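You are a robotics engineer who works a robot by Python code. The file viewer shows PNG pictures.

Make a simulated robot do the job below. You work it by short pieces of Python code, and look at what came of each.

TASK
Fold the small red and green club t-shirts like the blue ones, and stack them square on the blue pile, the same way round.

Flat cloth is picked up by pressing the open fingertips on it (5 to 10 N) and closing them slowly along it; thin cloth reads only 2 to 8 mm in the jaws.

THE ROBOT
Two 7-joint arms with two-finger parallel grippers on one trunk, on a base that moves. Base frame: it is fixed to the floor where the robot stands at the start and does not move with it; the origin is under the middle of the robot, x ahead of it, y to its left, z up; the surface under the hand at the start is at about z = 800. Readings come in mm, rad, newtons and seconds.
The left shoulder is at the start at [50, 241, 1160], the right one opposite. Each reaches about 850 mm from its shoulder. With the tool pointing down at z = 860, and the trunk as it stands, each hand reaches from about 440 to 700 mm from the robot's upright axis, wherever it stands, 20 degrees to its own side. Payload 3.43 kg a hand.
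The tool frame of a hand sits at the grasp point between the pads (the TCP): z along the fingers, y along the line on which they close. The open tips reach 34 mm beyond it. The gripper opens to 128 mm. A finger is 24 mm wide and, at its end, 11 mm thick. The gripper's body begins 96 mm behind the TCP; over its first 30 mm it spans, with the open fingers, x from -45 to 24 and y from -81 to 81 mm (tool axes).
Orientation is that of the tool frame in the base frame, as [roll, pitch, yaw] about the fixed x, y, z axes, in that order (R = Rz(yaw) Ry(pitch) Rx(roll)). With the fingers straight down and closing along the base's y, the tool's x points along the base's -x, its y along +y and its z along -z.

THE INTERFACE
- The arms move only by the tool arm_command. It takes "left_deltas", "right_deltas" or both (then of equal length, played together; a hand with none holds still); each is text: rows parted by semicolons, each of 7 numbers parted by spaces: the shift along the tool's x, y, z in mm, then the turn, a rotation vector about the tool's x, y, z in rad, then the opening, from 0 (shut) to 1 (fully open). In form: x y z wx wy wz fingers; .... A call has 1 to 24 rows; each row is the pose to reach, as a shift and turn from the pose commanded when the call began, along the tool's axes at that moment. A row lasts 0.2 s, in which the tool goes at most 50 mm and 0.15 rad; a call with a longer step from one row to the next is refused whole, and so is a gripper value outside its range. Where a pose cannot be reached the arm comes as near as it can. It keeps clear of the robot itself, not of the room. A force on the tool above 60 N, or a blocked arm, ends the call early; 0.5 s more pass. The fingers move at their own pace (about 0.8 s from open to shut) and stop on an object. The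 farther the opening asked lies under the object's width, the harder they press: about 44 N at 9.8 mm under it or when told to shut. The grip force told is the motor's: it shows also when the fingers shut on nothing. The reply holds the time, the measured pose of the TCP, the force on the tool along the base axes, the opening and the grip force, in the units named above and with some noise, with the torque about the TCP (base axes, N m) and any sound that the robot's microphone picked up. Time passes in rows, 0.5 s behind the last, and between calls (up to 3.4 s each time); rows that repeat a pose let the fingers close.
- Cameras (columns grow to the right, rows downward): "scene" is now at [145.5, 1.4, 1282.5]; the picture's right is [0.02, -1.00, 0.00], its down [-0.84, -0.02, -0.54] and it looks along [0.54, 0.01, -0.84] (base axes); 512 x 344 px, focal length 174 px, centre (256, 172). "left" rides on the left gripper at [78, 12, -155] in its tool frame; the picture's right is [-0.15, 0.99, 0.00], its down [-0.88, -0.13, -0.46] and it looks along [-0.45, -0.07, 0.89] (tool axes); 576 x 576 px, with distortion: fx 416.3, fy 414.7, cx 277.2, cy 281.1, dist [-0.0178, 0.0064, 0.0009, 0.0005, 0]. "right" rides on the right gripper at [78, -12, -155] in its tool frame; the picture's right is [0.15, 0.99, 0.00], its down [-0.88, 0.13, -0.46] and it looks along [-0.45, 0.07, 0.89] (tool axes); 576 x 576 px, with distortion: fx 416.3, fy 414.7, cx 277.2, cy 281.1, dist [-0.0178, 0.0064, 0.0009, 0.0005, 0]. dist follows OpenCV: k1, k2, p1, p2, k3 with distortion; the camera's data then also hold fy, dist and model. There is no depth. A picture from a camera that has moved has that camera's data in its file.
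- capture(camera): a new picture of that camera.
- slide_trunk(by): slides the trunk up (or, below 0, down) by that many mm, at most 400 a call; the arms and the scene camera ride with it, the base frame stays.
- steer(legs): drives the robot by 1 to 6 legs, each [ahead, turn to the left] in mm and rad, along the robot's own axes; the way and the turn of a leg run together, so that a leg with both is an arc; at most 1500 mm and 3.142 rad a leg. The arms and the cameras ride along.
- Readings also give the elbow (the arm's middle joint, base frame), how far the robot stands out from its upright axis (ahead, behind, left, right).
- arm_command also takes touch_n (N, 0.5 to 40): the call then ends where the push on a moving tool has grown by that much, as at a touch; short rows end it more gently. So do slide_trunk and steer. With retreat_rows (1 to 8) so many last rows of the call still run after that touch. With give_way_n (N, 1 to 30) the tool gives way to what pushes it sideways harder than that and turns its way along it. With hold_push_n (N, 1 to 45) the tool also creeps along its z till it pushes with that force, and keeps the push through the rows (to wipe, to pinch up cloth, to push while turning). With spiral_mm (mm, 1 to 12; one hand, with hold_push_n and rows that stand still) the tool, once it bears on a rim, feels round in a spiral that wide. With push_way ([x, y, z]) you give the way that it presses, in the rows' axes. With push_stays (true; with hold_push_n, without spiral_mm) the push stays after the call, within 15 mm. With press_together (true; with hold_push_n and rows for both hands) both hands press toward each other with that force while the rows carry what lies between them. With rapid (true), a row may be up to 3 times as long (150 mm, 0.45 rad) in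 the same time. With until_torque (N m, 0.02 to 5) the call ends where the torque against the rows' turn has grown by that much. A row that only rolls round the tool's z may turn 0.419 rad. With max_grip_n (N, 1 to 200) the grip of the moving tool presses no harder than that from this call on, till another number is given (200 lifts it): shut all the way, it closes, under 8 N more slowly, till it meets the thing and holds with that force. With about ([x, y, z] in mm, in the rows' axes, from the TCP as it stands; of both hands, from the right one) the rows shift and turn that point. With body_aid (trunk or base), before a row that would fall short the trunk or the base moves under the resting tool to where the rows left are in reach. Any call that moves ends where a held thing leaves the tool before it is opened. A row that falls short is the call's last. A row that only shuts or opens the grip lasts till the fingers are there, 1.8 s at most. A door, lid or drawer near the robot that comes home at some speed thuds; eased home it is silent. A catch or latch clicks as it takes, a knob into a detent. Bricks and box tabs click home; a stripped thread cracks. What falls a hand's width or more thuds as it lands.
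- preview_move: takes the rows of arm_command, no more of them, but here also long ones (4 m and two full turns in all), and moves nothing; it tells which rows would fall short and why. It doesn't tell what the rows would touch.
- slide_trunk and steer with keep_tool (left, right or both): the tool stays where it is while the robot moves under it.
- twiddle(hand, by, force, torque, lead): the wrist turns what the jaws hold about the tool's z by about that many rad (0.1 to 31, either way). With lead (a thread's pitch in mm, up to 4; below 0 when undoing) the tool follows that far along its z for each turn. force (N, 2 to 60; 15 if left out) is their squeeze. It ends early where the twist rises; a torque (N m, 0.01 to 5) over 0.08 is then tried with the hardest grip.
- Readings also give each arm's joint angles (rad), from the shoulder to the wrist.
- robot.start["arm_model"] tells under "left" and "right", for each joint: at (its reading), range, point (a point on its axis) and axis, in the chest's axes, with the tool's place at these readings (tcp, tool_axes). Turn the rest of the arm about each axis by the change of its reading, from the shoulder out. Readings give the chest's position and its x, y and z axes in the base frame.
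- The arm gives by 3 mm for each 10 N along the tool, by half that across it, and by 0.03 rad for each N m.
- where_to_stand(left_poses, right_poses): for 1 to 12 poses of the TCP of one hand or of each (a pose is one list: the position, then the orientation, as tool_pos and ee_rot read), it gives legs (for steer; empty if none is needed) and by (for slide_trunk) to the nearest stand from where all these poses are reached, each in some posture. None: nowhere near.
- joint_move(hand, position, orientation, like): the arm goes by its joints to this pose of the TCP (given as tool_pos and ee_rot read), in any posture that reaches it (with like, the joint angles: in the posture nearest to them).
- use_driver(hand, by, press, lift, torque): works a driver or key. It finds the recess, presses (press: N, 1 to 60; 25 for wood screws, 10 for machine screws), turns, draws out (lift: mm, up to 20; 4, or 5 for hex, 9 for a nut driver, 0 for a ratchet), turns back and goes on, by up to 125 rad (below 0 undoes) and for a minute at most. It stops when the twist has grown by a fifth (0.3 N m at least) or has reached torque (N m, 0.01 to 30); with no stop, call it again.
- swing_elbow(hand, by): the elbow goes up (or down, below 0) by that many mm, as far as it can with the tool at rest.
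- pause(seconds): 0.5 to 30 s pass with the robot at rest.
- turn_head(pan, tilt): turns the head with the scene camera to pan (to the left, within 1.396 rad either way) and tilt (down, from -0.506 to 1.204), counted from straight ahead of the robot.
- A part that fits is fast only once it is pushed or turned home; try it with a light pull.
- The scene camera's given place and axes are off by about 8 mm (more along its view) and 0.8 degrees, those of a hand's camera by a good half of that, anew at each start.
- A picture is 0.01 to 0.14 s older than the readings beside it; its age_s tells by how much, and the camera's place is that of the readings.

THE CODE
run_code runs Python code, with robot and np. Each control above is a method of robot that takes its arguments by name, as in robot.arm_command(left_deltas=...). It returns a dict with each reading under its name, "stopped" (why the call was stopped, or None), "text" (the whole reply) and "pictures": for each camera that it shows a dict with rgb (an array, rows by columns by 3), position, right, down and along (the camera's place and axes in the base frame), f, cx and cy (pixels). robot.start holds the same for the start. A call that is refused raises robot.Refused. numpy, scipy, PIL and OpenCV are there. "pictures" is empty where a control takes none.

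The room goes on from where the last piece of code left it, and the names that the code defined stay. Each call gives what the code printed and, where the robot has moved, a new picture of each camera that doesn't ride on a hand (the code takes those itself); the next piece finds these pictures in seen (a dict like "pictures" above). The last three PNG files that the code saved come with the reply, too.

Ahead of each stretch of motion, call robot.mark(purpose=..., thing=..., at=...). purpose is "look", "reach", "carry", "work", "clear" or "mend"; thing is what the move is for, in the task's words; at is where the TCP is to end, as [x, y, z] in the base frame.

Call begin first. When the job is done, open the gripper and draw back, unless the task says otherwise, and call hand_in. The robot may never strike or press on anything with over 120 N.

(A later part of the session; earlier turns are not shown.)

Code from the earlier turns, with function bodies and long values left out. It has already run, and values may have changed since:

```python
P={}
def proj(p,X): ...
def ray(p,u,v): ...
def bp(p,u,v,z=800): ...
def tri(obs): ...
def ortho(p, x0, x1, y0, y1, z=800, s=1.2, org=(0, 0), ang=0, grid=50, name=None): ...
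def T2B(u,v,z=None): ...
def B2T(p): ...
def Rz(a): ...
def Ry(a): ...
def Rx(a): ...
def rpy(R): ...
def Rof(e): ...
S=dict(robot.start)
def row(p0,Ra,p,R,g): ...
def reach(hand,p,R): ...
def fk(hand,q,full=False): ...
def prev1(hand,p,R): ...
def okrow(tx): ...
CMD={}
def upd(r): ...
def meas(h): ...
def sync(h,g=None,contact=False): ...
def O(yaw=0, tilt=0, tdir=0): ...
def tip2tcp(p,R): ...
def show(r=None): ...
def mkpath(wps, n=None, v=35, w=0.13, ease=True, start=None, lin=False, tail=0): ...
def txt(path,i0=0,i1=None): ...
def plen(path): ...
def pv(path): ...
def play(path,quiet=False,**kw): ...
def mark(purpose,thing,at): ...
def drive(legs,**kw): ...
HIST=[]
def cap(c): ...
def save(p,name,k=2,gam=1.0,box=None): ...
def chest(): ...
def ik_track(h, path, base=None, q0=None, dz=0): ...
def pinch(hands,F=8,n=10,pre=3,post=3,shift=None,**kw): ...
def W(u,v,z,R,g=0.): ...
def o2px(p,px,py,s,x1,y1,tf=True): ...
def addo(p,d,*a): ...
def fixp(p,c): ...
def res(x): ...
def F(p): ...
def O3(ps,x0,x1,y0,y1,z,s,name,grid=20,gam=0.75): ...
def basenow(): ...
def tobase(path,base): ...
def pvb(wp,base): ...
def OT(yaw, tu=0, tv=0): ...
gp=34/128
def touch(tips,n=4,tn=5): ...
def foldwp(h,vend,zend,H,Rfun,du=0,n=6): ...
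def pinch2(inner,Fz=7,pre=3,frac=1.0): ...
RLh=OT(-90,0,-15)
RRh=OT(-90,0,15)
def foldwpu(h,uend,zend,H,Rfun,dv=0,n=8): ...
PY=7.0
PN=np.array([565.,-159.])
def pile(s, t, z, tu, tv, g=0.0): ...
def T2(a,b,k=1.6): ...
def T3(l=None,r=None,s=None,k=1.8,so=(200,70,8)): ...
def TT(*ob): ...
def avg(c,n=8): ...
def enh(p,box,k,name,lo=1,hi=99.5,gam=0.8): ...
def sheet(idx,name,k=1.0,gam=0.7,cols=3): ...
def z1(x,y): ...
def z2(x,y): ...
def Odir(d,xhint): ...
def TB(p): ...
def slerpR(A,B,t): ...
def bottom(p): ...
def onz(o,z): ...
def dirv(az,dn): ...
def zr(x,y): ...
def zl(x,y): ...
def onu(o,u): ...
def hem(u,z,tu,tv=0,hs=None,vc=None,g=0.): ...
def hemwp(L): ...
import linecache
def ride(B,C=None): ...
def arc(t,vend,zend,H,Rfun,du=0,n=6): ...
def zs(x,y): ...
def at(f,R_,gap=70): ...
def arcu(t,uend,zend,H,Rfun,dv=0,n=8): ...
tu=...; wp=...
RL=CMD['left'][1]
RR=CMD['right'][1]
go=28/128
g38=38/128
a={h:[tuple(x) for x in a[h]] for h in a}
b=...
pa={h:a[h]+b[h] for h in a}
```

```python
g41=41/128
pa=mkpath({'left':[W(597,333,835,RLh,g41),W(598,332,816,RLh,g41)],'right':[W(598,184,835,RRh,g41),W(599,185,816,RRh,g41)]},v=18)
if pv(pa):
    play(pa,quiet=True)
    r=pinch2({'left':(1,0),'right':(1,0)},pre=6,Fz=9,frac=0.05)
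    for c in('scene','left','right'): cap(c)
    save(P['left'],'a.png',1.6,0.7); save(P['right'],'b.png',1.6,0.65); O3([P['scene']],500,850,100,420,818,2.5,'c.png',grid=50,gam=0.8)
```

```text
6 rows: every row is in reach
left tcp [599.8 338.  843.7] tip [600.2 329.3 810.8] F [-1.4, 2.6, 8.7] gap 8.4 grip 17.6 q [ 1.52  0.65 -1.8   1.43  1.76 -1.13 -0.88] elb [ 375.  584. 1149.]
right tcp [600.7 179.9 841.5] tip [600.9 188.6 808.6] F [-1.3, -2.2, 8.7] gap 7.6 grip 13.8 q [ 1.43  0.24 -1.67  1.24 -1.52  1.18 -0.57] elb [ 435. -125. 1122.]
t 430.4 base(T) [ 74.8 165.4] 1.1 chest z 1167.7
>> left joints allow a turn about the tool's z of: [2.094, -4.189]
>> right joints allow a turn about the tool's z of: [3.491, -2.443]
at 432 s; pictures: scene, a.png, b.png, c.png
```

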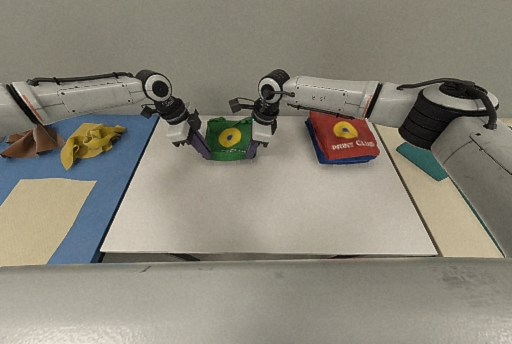

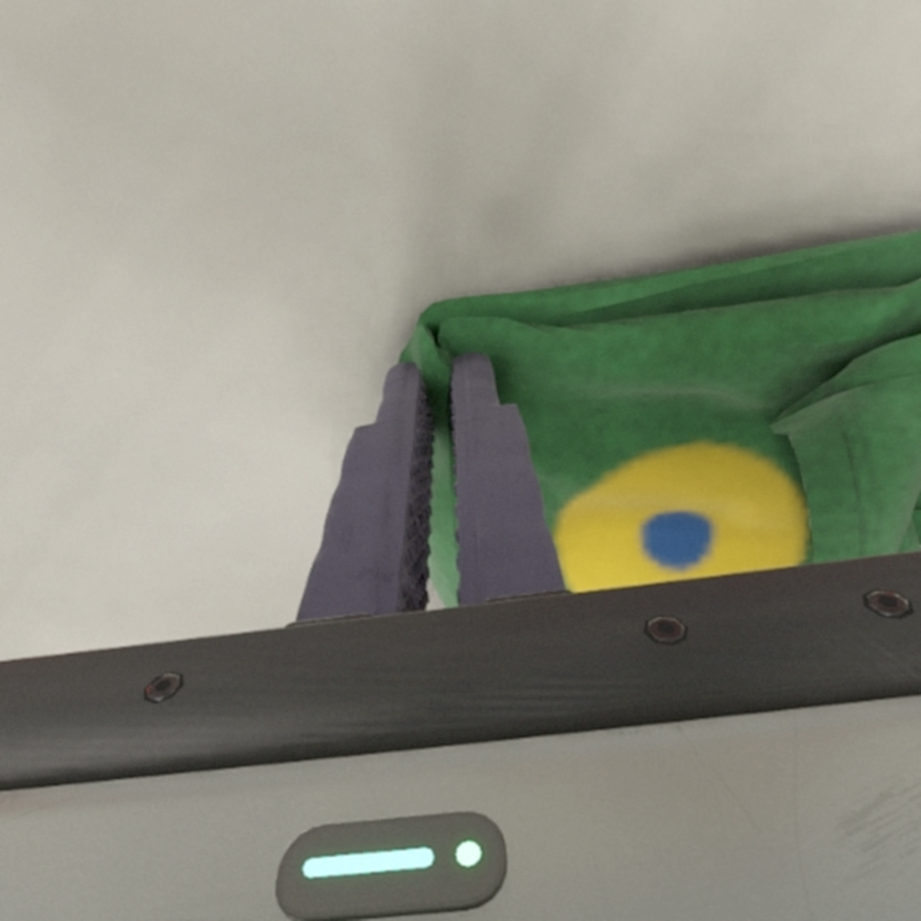

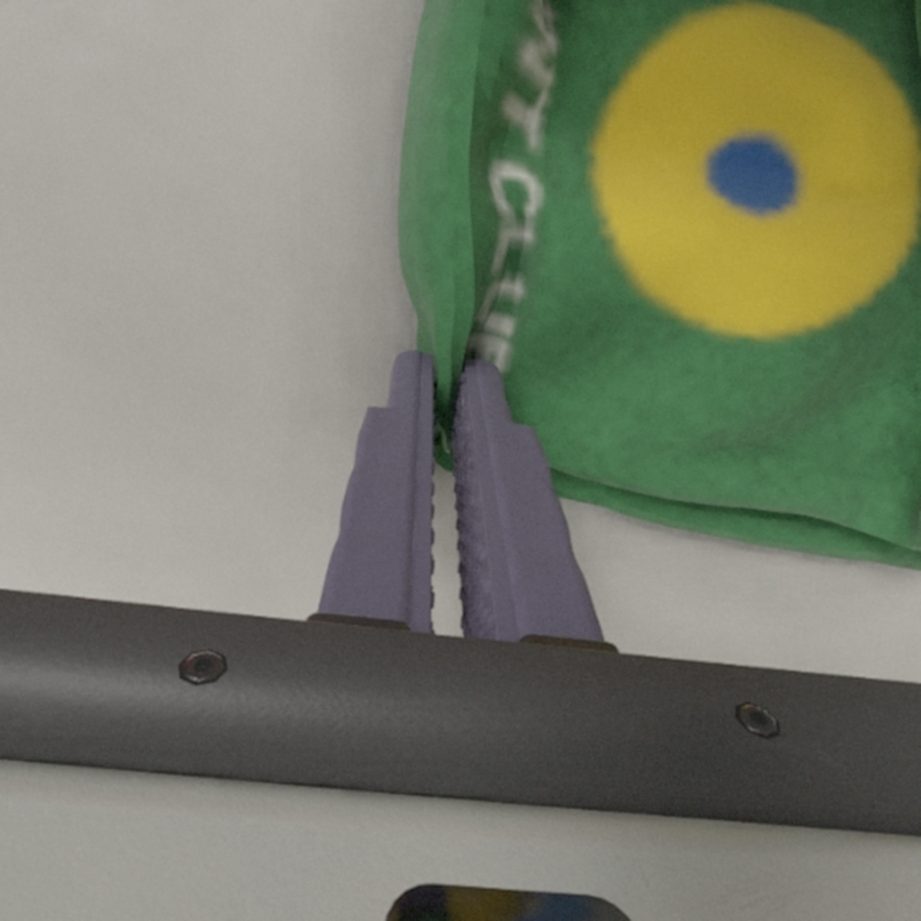

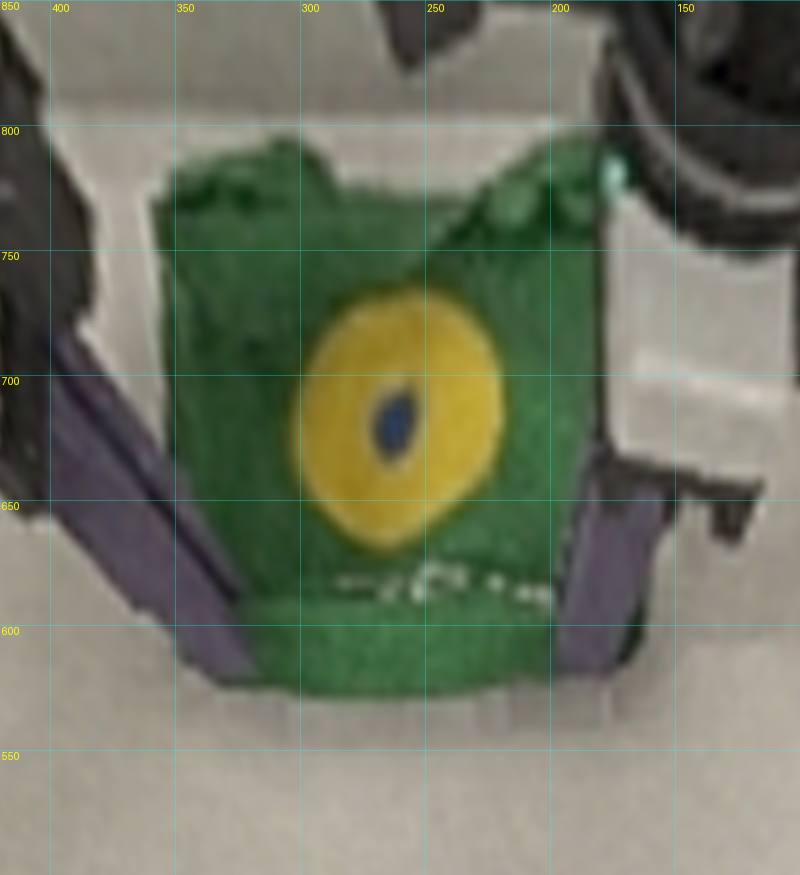

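```python
prof=[(205,1122,42),(203,1084,42),(165,1054,39),(98,1000,33),(48,930,28),(18,879,25)]
lay={'left':[tuple(pile(s,70,z,t,-10)) for s,z,t in prof],'right':[tuple(pile(s,-70,z,t,10)) for s,z,t in prof]}
ok=pvb(lay,(81.6,164.2,-19.6))
wp={'left':[W(601,330,850,OT(-90,2,-15)),W(628,331,965,OT(-90,15,-13)),W(690,330,1130,OT(-90,36,-10))],
    'right':[W(602,188,850,OT(-90,2,15)),W(628,187,965,OT(-90,15,13)),W(690,188,1130,OT(-90,36,10))]}
pa=mkpath(wp,v=26)
if pv(pa):
    mark('carry','green club t-shirt',wp['left'][-1][0])
    play(pa)
    for c in('scene','left','right'): cap(c)
    save(P['left'],'a.png',1.6,0.7); save(P['right'],'b.png',1.6,0.65); save(P['scene'],'c.png',6,0.8,box=(150,0,400,180))
```

```text
(81.6, 164.2, -19.6) every row is in reach
15 rows: every row is in reach
left tcp [ 672.7  335.9 1152.1] tip [ 692.4  331.2 1124.8] F [-0.7, 2.6, 1.8] gap 7.2 grip 12.6 q [ 2.02  0.69 -1.65  1.61  1.53 -1.27 -0.57] elb [ 345.  591. 1276.]
right tcp [ 671.7  181.7 1153.7] tip [ 691.5  186.4 1126.5] F [0.4, -0.4, -2.4] gap 7.0 grip 11.3 q [ 1.97  0.23 -1.55  1.39 -1.74  1.38 -0.28] elb [ 415. -122. 1285.]
t 436.9 base(T) [ 74.8 165.4] 1.1 chest z 1166.7
>> left joints allow a turn about the tool's z of: [2.443, -3.491]
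>> right joints allow a turn about the tool's z of: [3.316, -2.618]
at 438 s; pictures: scene, a.png, b.png, c.png
```

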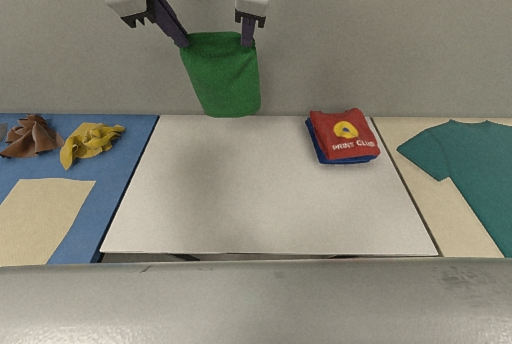

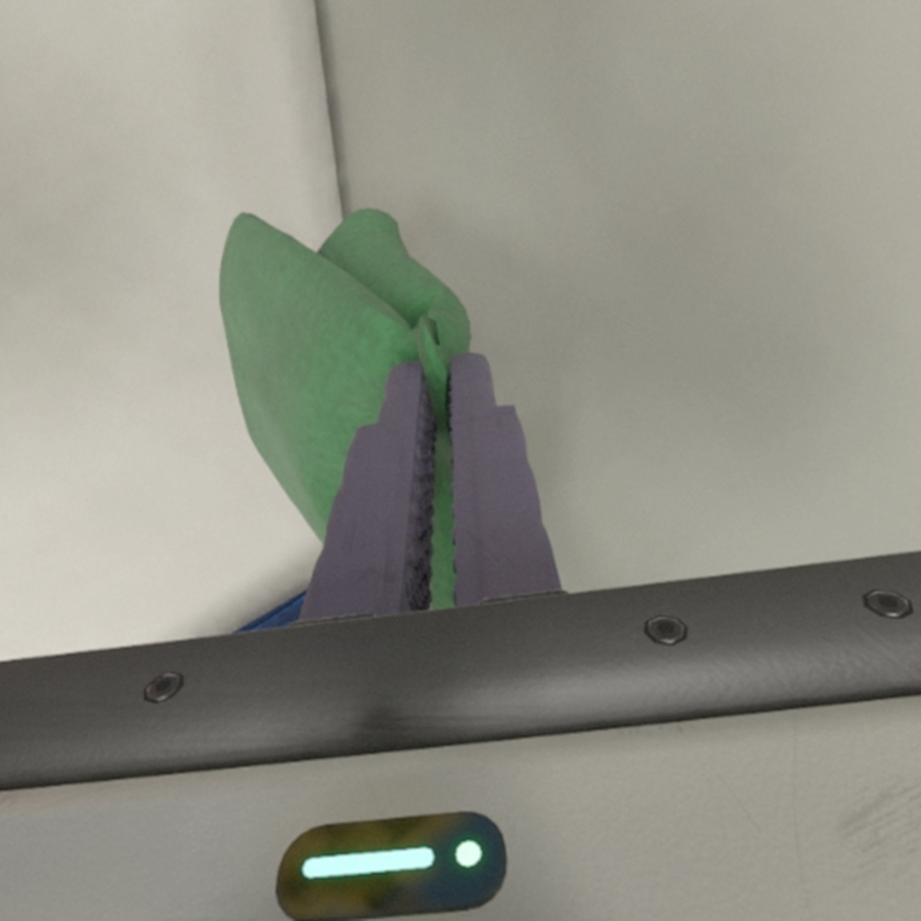

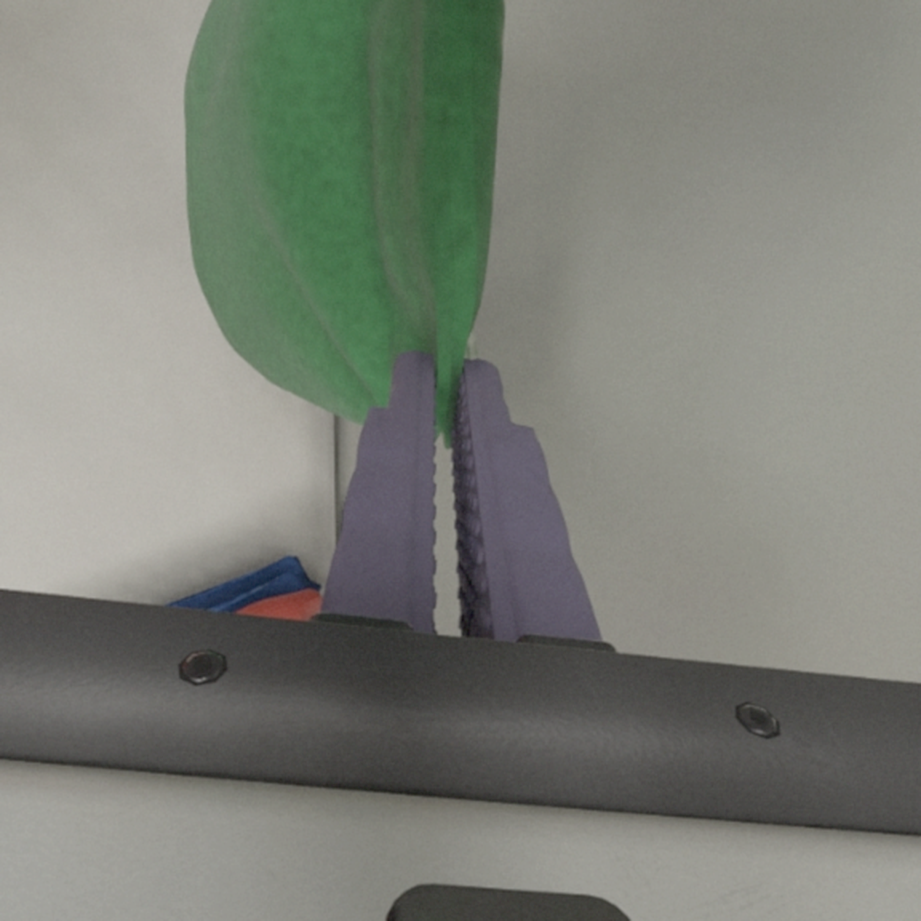

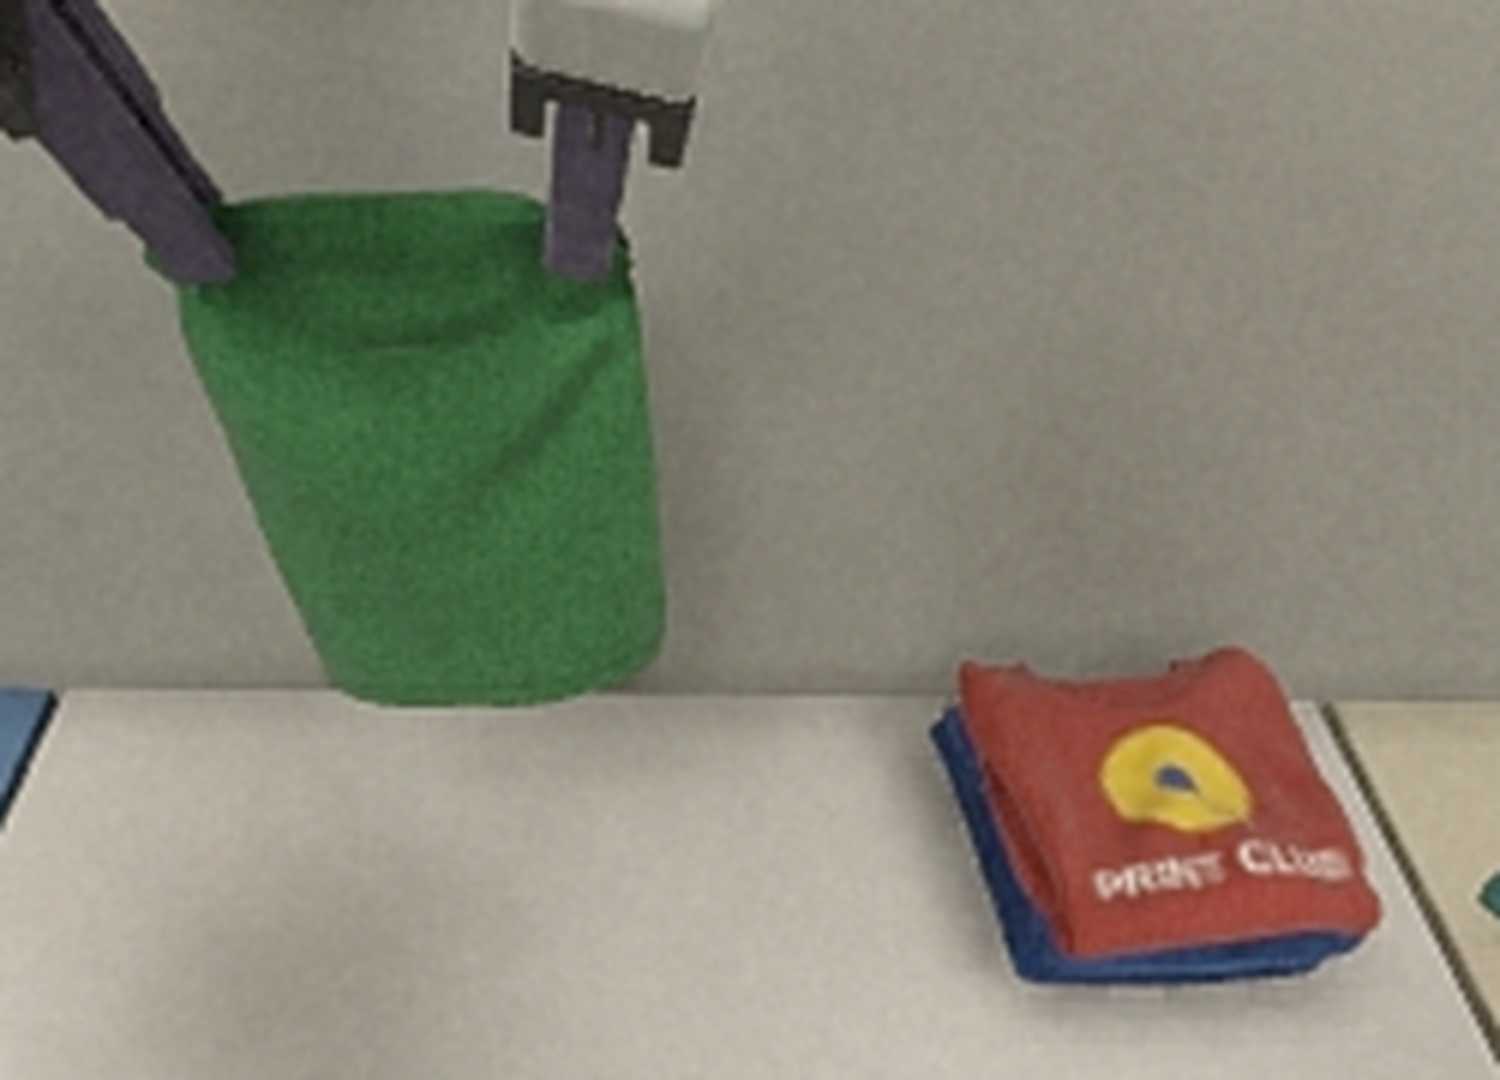

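```python
sheet([85,86,87,89,90,91,92,93,94],'a.png',k=0.95)
ps=avg('scene',5); pl=avg('left',2); pr=avg('right',2); cs=F(ps); cl=F(pl); cr=F(pr)
def zs(x,y): return (cs,150+x/6-.5,y/6-.5)
for nm,obs in [('hemL',[zs(345,698),(cl,243/1.6,213/1.6)]),('hemL2',[zs(370,706),(cl,220/1.6,290/1.6)]),('hemR',[zs(660,655),(cr,270/1.6,380/1.6)]),('hemR2',[zs(560,702),(cr,195/1.6,265/1.6)]),('hemM',[zs(430,708),(cr,185/1.6,95/1.6)])]:
    X,e=tri(obs); print(nm,B2T(X).round(0),e)
enh(pl,(110,100,330,360),4,'b.png',gam=1.3)
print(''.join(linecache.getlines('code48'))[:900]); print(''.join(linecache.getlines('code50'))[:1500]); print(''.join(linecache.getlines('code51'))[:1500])
```

```text
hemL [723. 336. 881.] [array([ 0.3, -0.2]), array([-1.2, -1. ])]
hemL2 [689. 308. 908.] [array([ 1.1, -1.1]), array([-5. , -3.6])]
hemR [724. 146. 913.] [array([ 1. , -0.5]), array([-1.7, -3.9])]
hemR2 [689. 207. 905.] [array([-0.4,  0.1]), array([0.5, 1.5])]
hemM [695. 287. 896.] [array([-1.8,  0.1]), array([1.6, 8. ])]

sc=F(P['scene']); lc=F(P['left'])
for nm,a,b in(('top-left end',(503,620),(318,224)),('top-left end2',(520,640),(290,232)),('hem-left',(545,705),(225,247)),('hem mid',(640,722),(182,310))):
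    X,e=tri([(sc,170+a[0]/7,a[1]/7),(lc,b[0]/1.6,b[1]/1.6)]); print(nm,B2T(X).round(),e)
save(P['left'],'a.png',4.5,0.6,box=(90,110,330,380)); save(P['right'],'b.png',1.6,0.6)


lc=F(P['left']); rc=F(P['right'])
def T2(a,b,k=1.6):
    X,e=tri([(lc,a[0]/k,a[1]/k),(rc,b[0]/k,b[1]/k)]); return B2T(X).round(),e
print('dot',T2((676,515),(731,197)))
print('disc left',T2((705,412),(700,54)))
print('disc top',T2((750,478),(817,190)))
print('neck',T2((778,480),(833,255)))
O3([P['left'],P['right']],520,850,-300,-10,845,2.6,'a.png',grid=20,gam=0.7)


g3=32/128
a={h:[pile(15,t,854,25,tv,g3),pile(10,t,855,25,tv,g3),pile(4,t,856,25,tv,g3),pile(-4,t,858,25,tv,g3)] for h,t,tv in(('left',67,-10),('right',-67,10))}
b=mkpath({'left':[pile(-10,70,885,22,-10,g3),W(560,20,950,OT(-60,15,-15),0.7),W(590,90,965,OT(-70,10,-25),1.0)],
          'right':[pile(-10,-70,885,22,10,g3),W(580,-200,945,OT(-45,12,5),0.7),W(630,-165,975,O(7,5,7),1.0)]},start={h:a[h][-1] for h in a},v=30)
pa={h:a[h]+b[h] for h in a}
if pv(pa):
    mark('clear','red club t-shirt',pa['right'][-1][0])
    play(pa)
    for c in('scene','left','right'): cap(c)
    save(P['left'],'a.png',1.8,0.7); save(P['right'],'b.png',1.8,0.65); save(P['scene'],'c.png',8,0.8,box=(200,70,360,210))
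at 438 s; pictures: a.png, b.png
```

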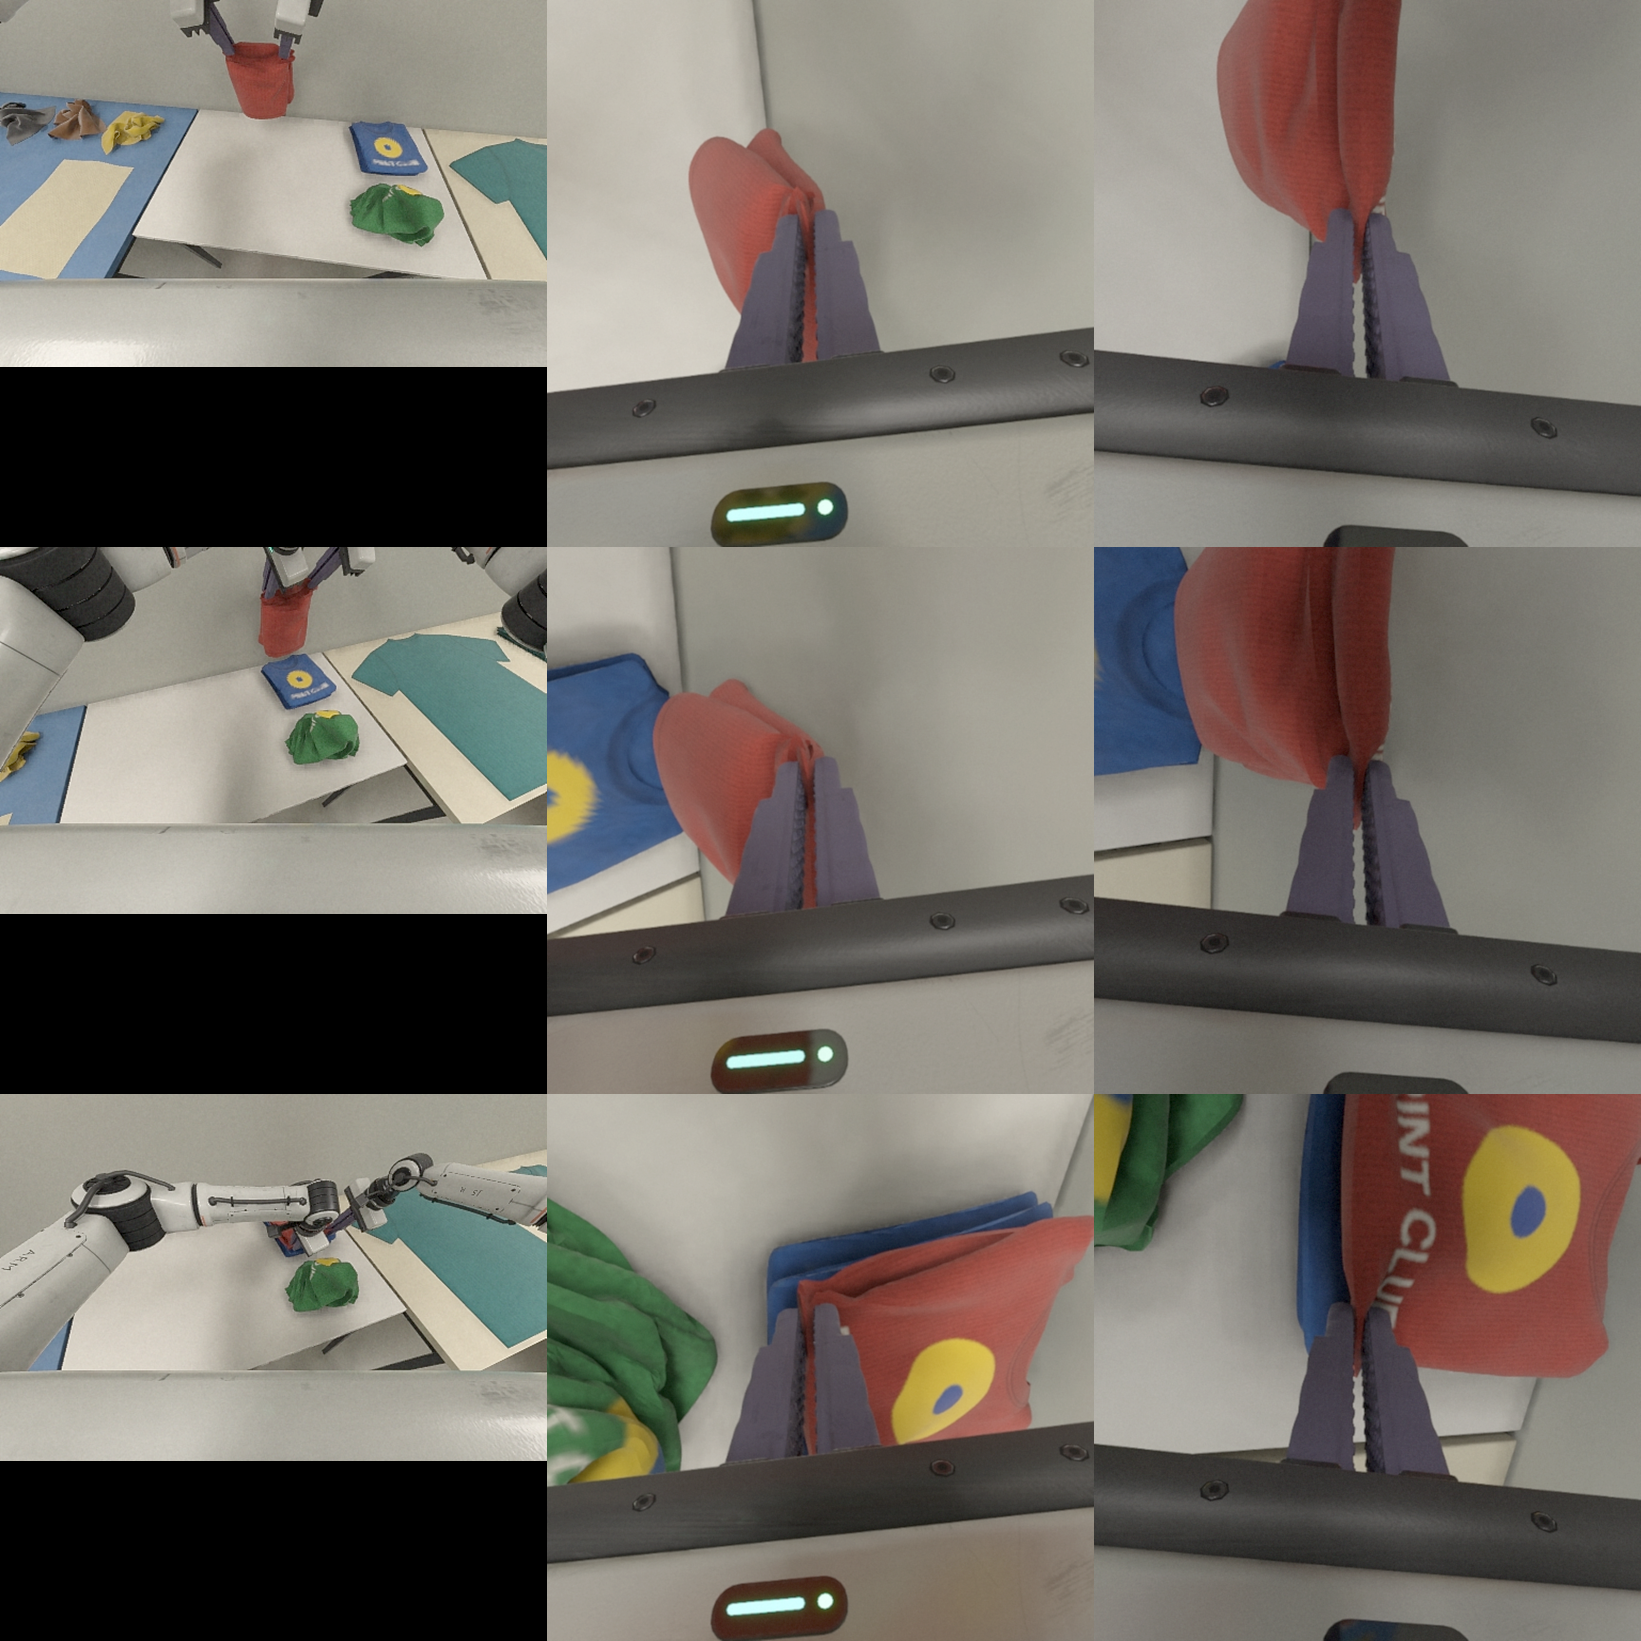

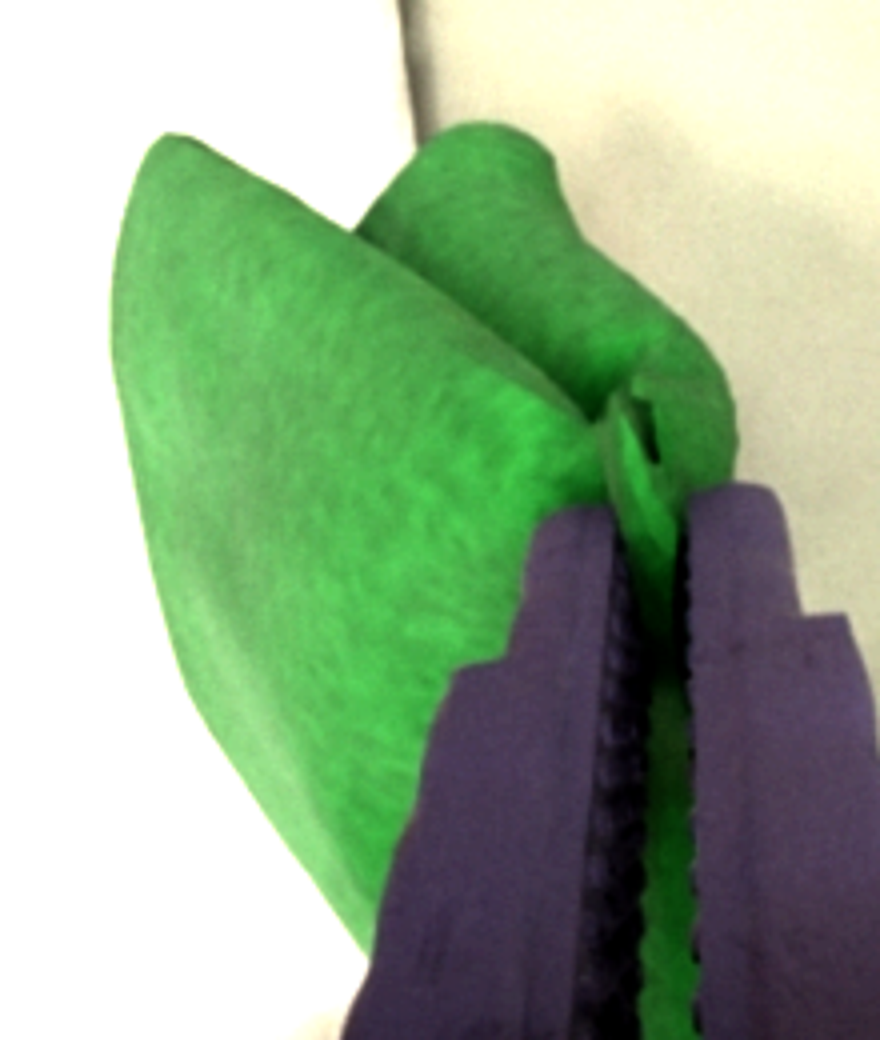

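```python
def mask(p,col):
    a=p['rgb'].astype(float)
    return (a[...,1]>a[...,0]+10)&(a[...,1]>a[...,2]+8) if col=='g' else (a[...,0]>a[...,1]+30)
def lowest(p,col,x0,x1,y1):
    m=mask(p,col); m[:,:x0]=0; m[:,x1:]=0; m[y1:]=0
    return [(x,np.nonzero(m[:,x])[0].max()+.5) for x in range(x0,x1,6) if m[:,x].any()]
def onu(c,a,b,u):
    O_=B2T(np.array(c['position'])); d=B2T(ray(c,a,b)); return (O_+d*(u-O_[0])/d[0]).round(0)
print('green',[tuple(onu(cs,x,y,692)[1:]) for x,y in lowest(ps,'g',200,265,135)])
h=HIST[85]; print('red',[tuple(onu(F(h),x,y,692)[1:]) for x,y in lowest(h,'r',220,280,125)])
def nearedge(p,col):
    m=mask(p,col); return [(np.nonzero(m[y])[0].min()-.5,y) for y in range(10,300,40) if m[y].any()]
def onz(c,a,b,z):
    O_=B2T(np.array(c['position'])); d=B2T(ray(c,a,b)); return (O_+d*(z-O_[2])/d[2]).round(0)
print('green',[tuple(onz(cr,x,y,902)[:2]) for x,y in nearedge(pr,'g')])
print('red',[tuple(onz(F(HIST[87]),x,y,868)[:2]) for x,y in nearedge(HIST[87],'r')])
print(PN,PY)
```

```text
green [(np.float64(338.0), np.float64(954.0)), (np.float64(329.0), np.float64(911.0)), (np.float64(310.0), np.float64(903.0)), (np.float64(291.0), np.float64(899.0)), (np.float64(270.0), np.float64(899.0)), (np.float64(250.0), np.float64(899.0)), (np.float64(229.0), np.float64(899.0)), (np.float64(209.0), np.float64(904.0)), (np.float64(188.0), np.float64(912.0)), (np.float64(168.0), np.float64(920.0)), (np.float64(149.0), np.float64(944.0))]
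red [(np.float64(358.0), np.float64(971.0)), (np.float64(347.0), np.float64(914.0)), (np.float64(329.0), np.float64(887.0)), (np.float64(307.0), np.float64(884.0)), (np.float64(285.0), np.float64(882.0)), (np.float64(264.0), np.float64(884.0)), (np.float64(242.0), np.float64(891.0)), (np.float64(221.0), np.float64(897.0)), (np.float64(202.0), np.float64(935.0)), (np.float64(185.0), np.float64(968.0))]
green [(np.float64(705.0), np.float64(329.0)), (np.float64(693.0), np.float64(299.0)), (np.float64(690.0), np.float64(269.0)), (np.float64(688.0), np.float64(237.0)), (np.float64(690.0), np.float64(204.0)), (np.float64(704.0), np.float64(168.0)), (np.float64(753.0), np.float64(123.0))]
red [(np.float64(722.0), np.float64(362.0)), (np.float64(701.0), np.float64(330.0)), (np.float64(696.0), np.float64(300.0)), (np.float64(699.0), np.float64(268.0)), (np.float64(707.0), np.float64(235.0)), (np.float64(732.0), np.float64(197.0)), (np.float64(796.0), np.float64(149.0)), (np.float64(852.0), np.float64(92.0))]
[ 565. -159.] 7.0
at 438 s; pictures: none, as the robot has not moved
```

```python
import linecache, inspect
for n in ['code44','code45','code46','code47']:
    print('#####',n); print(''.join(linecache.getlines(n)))
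for c in('scene','left','right'): cap(c)
save(P['scene'],'a.png',3,0.8); save(P['left'],'b.png',1.6,0.7); save(P['right'],'c.png',1.6,0.65)
show()
print(PN,PY)
```

```text
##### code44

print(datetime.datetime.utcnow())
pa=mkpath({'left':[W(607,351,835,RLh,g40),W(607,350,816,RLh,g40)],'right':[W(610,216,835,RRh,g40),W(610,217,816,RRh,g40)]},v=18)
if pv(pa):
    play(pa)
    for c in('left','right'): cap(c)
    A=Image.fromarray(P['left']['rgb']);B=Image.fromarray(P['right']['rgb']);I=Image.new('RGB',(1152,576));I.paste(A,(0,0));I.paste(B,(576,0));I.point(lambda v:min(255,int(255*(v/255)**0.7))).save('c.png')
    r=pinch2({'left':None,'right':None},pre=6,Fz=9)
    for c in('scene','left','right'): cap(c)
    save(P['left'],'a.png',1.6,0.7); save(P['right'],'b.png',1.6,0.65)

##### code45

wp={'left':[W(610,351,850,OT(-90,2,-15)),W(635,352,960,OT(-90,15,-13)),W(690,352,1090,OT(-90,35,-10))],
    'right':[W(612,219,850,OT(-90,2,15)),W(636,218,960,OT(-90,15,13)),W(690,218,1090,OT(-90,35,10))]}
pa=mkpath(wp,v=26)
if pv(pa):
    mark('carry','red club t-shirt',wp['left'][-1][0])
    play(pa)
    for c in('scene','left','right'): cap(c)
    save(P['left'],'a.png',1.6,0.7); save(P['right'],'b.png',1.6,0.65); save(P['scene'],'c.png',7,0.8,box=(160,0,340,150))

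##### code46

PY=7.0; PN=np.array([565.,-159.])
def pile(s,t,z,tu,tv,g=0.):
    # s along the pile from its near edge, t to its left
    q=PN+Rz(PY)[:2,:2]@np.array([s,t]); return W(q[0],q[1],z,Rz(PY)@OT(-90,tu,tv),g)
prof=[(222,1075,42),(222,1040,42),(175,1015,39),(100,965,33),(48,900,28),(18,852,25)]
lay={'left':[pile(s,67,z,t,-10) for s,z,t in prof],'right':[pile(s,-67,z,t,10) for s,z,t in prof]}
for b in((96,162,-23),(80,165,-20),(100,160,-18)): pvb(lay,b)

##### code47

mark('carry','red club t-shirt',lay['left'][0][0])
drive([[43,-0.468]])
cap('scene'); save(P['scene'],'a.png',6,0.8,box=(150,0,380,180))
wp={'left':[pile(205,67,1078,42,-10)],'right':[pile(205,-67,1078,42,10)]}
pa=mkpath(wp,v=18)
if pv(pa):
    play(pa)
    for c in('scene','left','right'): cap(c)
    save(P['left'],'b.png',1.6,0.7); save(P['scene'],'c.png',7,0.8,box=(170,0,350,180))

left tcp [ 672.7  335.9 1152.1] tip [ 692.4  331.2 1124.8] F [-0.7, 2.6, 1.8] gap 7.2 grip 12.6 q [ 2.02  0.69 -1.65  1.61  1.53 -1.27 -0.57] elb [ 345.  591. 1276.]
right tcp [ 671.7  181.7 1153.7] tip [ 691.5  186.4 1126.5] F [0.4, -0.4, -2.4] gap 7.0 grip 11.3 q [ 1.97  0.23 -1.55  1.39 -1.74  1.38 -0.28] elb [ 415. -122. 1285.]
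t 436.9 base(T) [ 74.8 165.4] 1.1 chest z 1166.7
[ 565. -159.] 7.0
at 438 s; pictures: a.png, b.png, c.png
```

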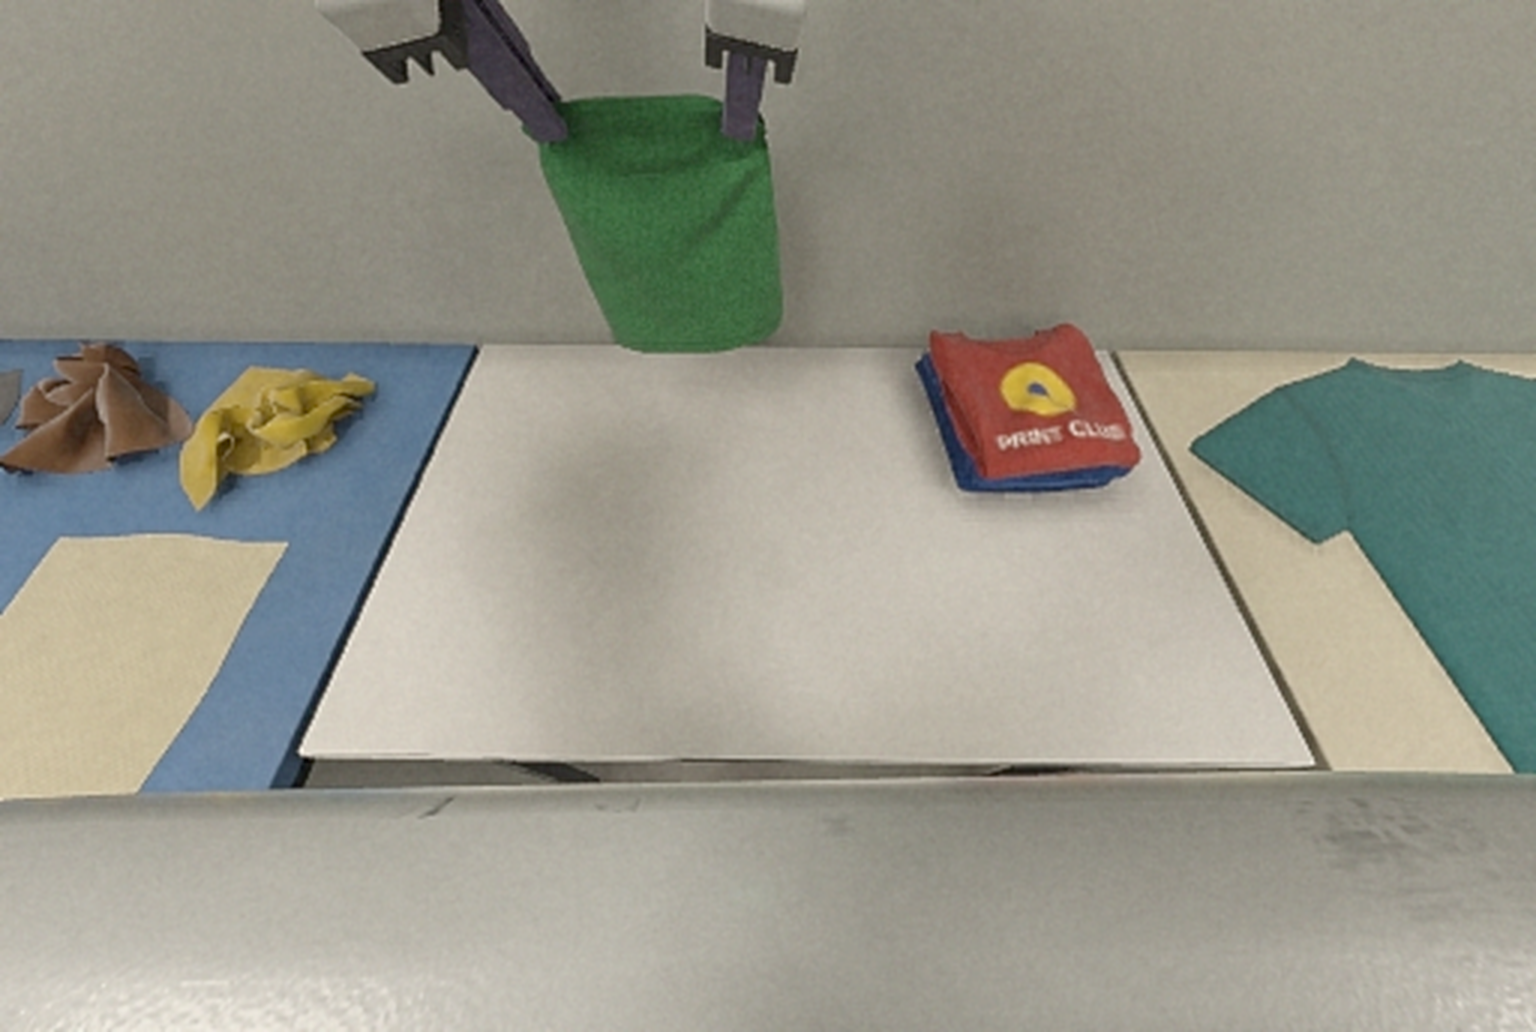

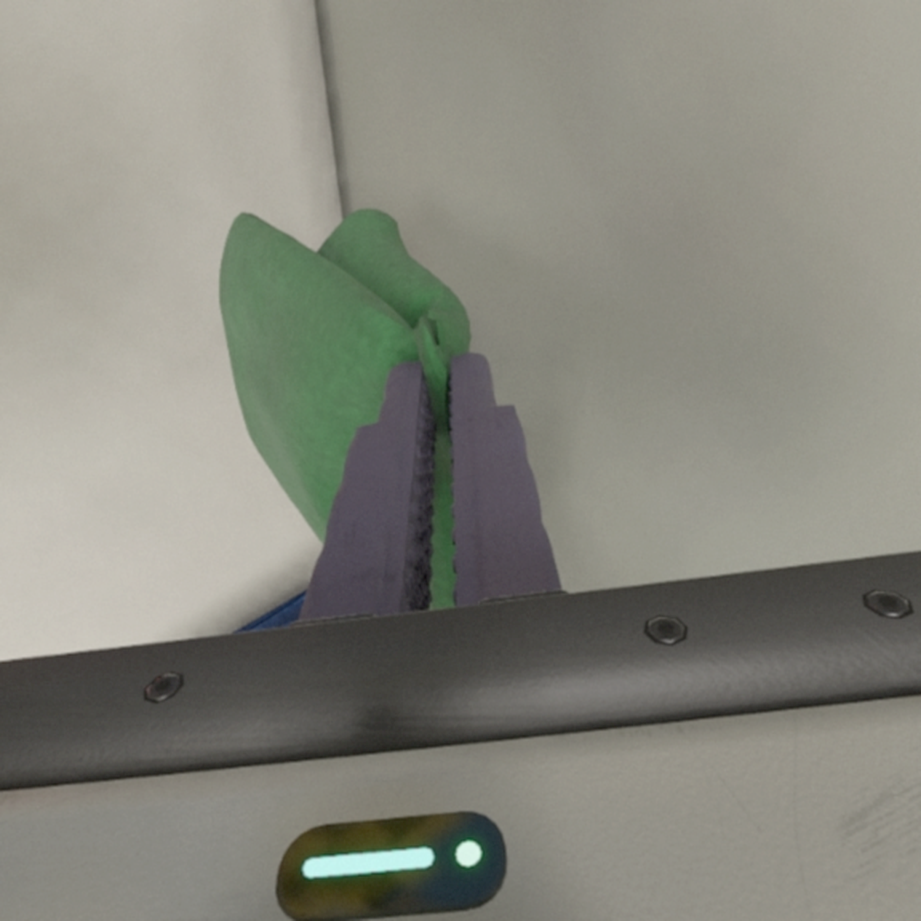

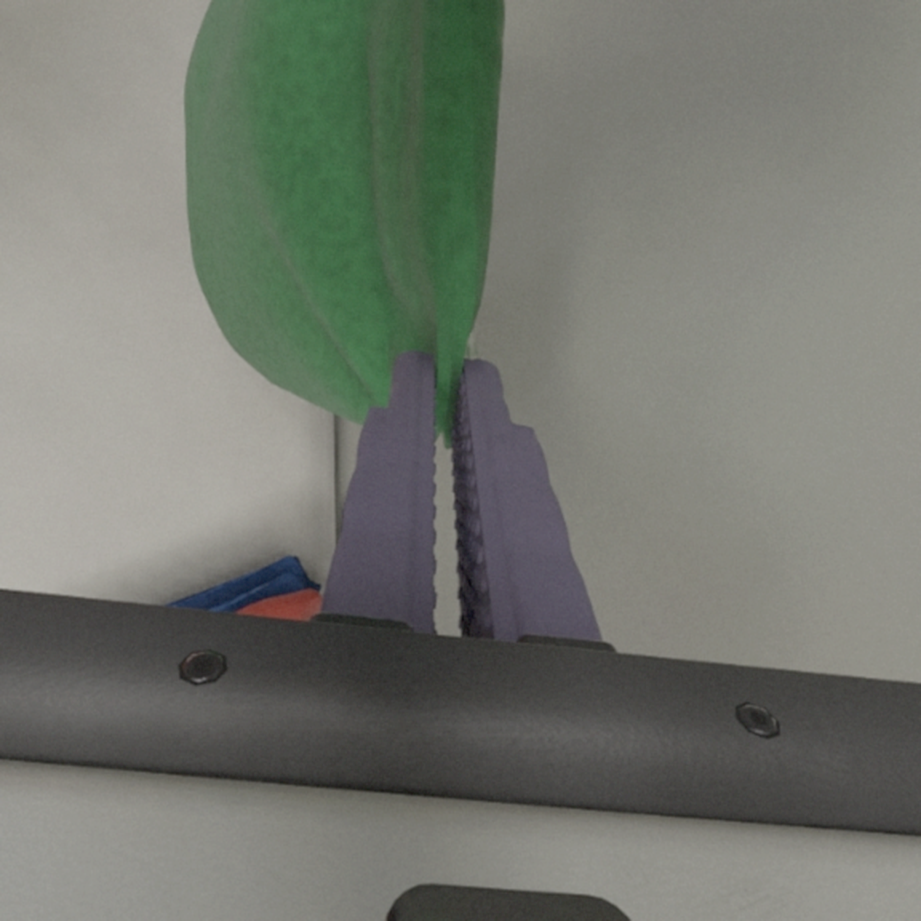

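```python
prof=[(214,1122,42),(216,1091,42),(176,1061,39),(102,1006,33),(47,933,28),(14,879,25)]
lay={'left':[pile(s,71,z,t,-10) for s,z,t in prof],'right':[pile(s,-71,z,t,10) for s,z,t in prof]}
for b in((81.6,164.2,-19.6),(90,163,-20),(96,162,-21)): pvb(lay,b)
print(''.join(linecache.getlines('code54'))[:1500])
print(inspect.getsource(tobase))
print([l for l in S['text'].split('\n') if l.startswith('stands')] if 'text' in S else S.keys())
```

```text
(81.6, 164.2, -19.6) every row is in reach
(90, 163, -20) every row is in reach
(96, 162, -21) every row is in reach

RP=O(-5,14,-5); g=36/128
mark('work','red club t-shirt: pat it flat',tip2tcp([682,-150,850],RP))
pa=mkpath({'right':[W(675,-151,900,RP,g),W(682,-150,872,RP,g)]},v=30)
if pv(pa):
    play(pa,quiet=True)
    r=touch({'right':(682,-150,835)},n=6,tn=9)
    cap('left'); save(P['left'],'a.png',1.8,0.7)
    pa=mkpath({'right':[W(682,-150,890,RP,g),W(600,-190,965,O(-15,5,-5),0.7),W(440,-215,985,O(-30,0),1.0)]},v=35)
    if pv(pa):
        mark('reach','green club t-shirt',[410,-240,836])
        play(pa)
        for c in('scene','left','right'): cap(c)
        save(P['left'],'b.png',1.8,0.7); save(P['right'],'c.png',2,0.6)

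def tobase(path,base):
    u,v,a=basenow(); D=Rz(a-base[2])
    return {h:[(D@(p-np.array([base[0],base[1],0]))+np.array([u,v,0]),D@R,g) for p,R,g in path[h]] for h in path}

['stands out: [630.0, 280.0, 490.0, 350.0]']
at 438 s; pictures: scene
```

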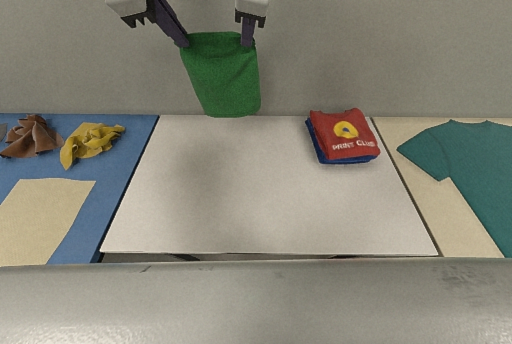

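```python
mark('carry','green club t-shirt onto the blue pile',lay['left'][0][0])
drive([[7,-0.361]])
wp={'left':[pile(208,71,1124,41,-10)],'right':[pile(208,-71,1124,41,10)]}
pa=mkpath(wp,v=18)
if pv(pa):
    play(pa)
    for c in('scene','left','right'): cap(c)
    save(P['left'],'a.png',1.6,0.7); save(P['right'],'b.png',1.6,0.65); save(P['scene'],'c.png',7,0.8,box=(170,0,350,180))
```

```text
left tcp [ 702.8  114.6 1152.6] tip [ 719.4  103.  1125.3] F [-0.9, 2.7, 3.3] gap 7.2 grip 11.5 q [ 2.02  0.69 -1.64  1.61  1.53 -1.27 -0.58] elb [ 485.  469. 1275.]
right tcp [ 647.   -30.  1153.9] tip [ 667.2  -32.6 1126.7] F [0.3, -0.9, -0.8] gap 7.0 grip 10.6 q [ 1.97  0.23 -1.55  1.39 -1.74  1.38 -0.28] elb [ 300. -223. 1285.]
t 439.7 base(T) [ 84.3 161.6] -19.5 chest z 1166.7
14 rows: every row is in reach
left tcp [ 739.9  -61.1 1149. ] tip [ 762.7  -62.9 1123.8] F [-0.1, 4.9, 1.5] gap 7.0 grip 11.3 q [ 1.95 -0.13 -1.75  0.74  1.32 -1.38 -0.16] elb [ 458.  222. 1277.]
right tcp [ 758.4 -211.2 1149.4] tip [ 779.9 -204.3 1124.1] F [0.4, 1.8, -2.1] gap 6.8 grip 11.2 q [ 1.79  0.15 -1.33  0.38 -1.44  1.2  -1.74] elb [ 325. -209. 1239.]
t 443.9 base(T) [ 84.3 161.6] -19.5 chest z 1166.6
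>> left joints allow a turn about the tool's z of: [2.793, -3.142]
>> right joints allow a turn about the tool's z of: [4.712, -1.222]
at 445 s; pictures: scene, a.png, b.png, c.png
```

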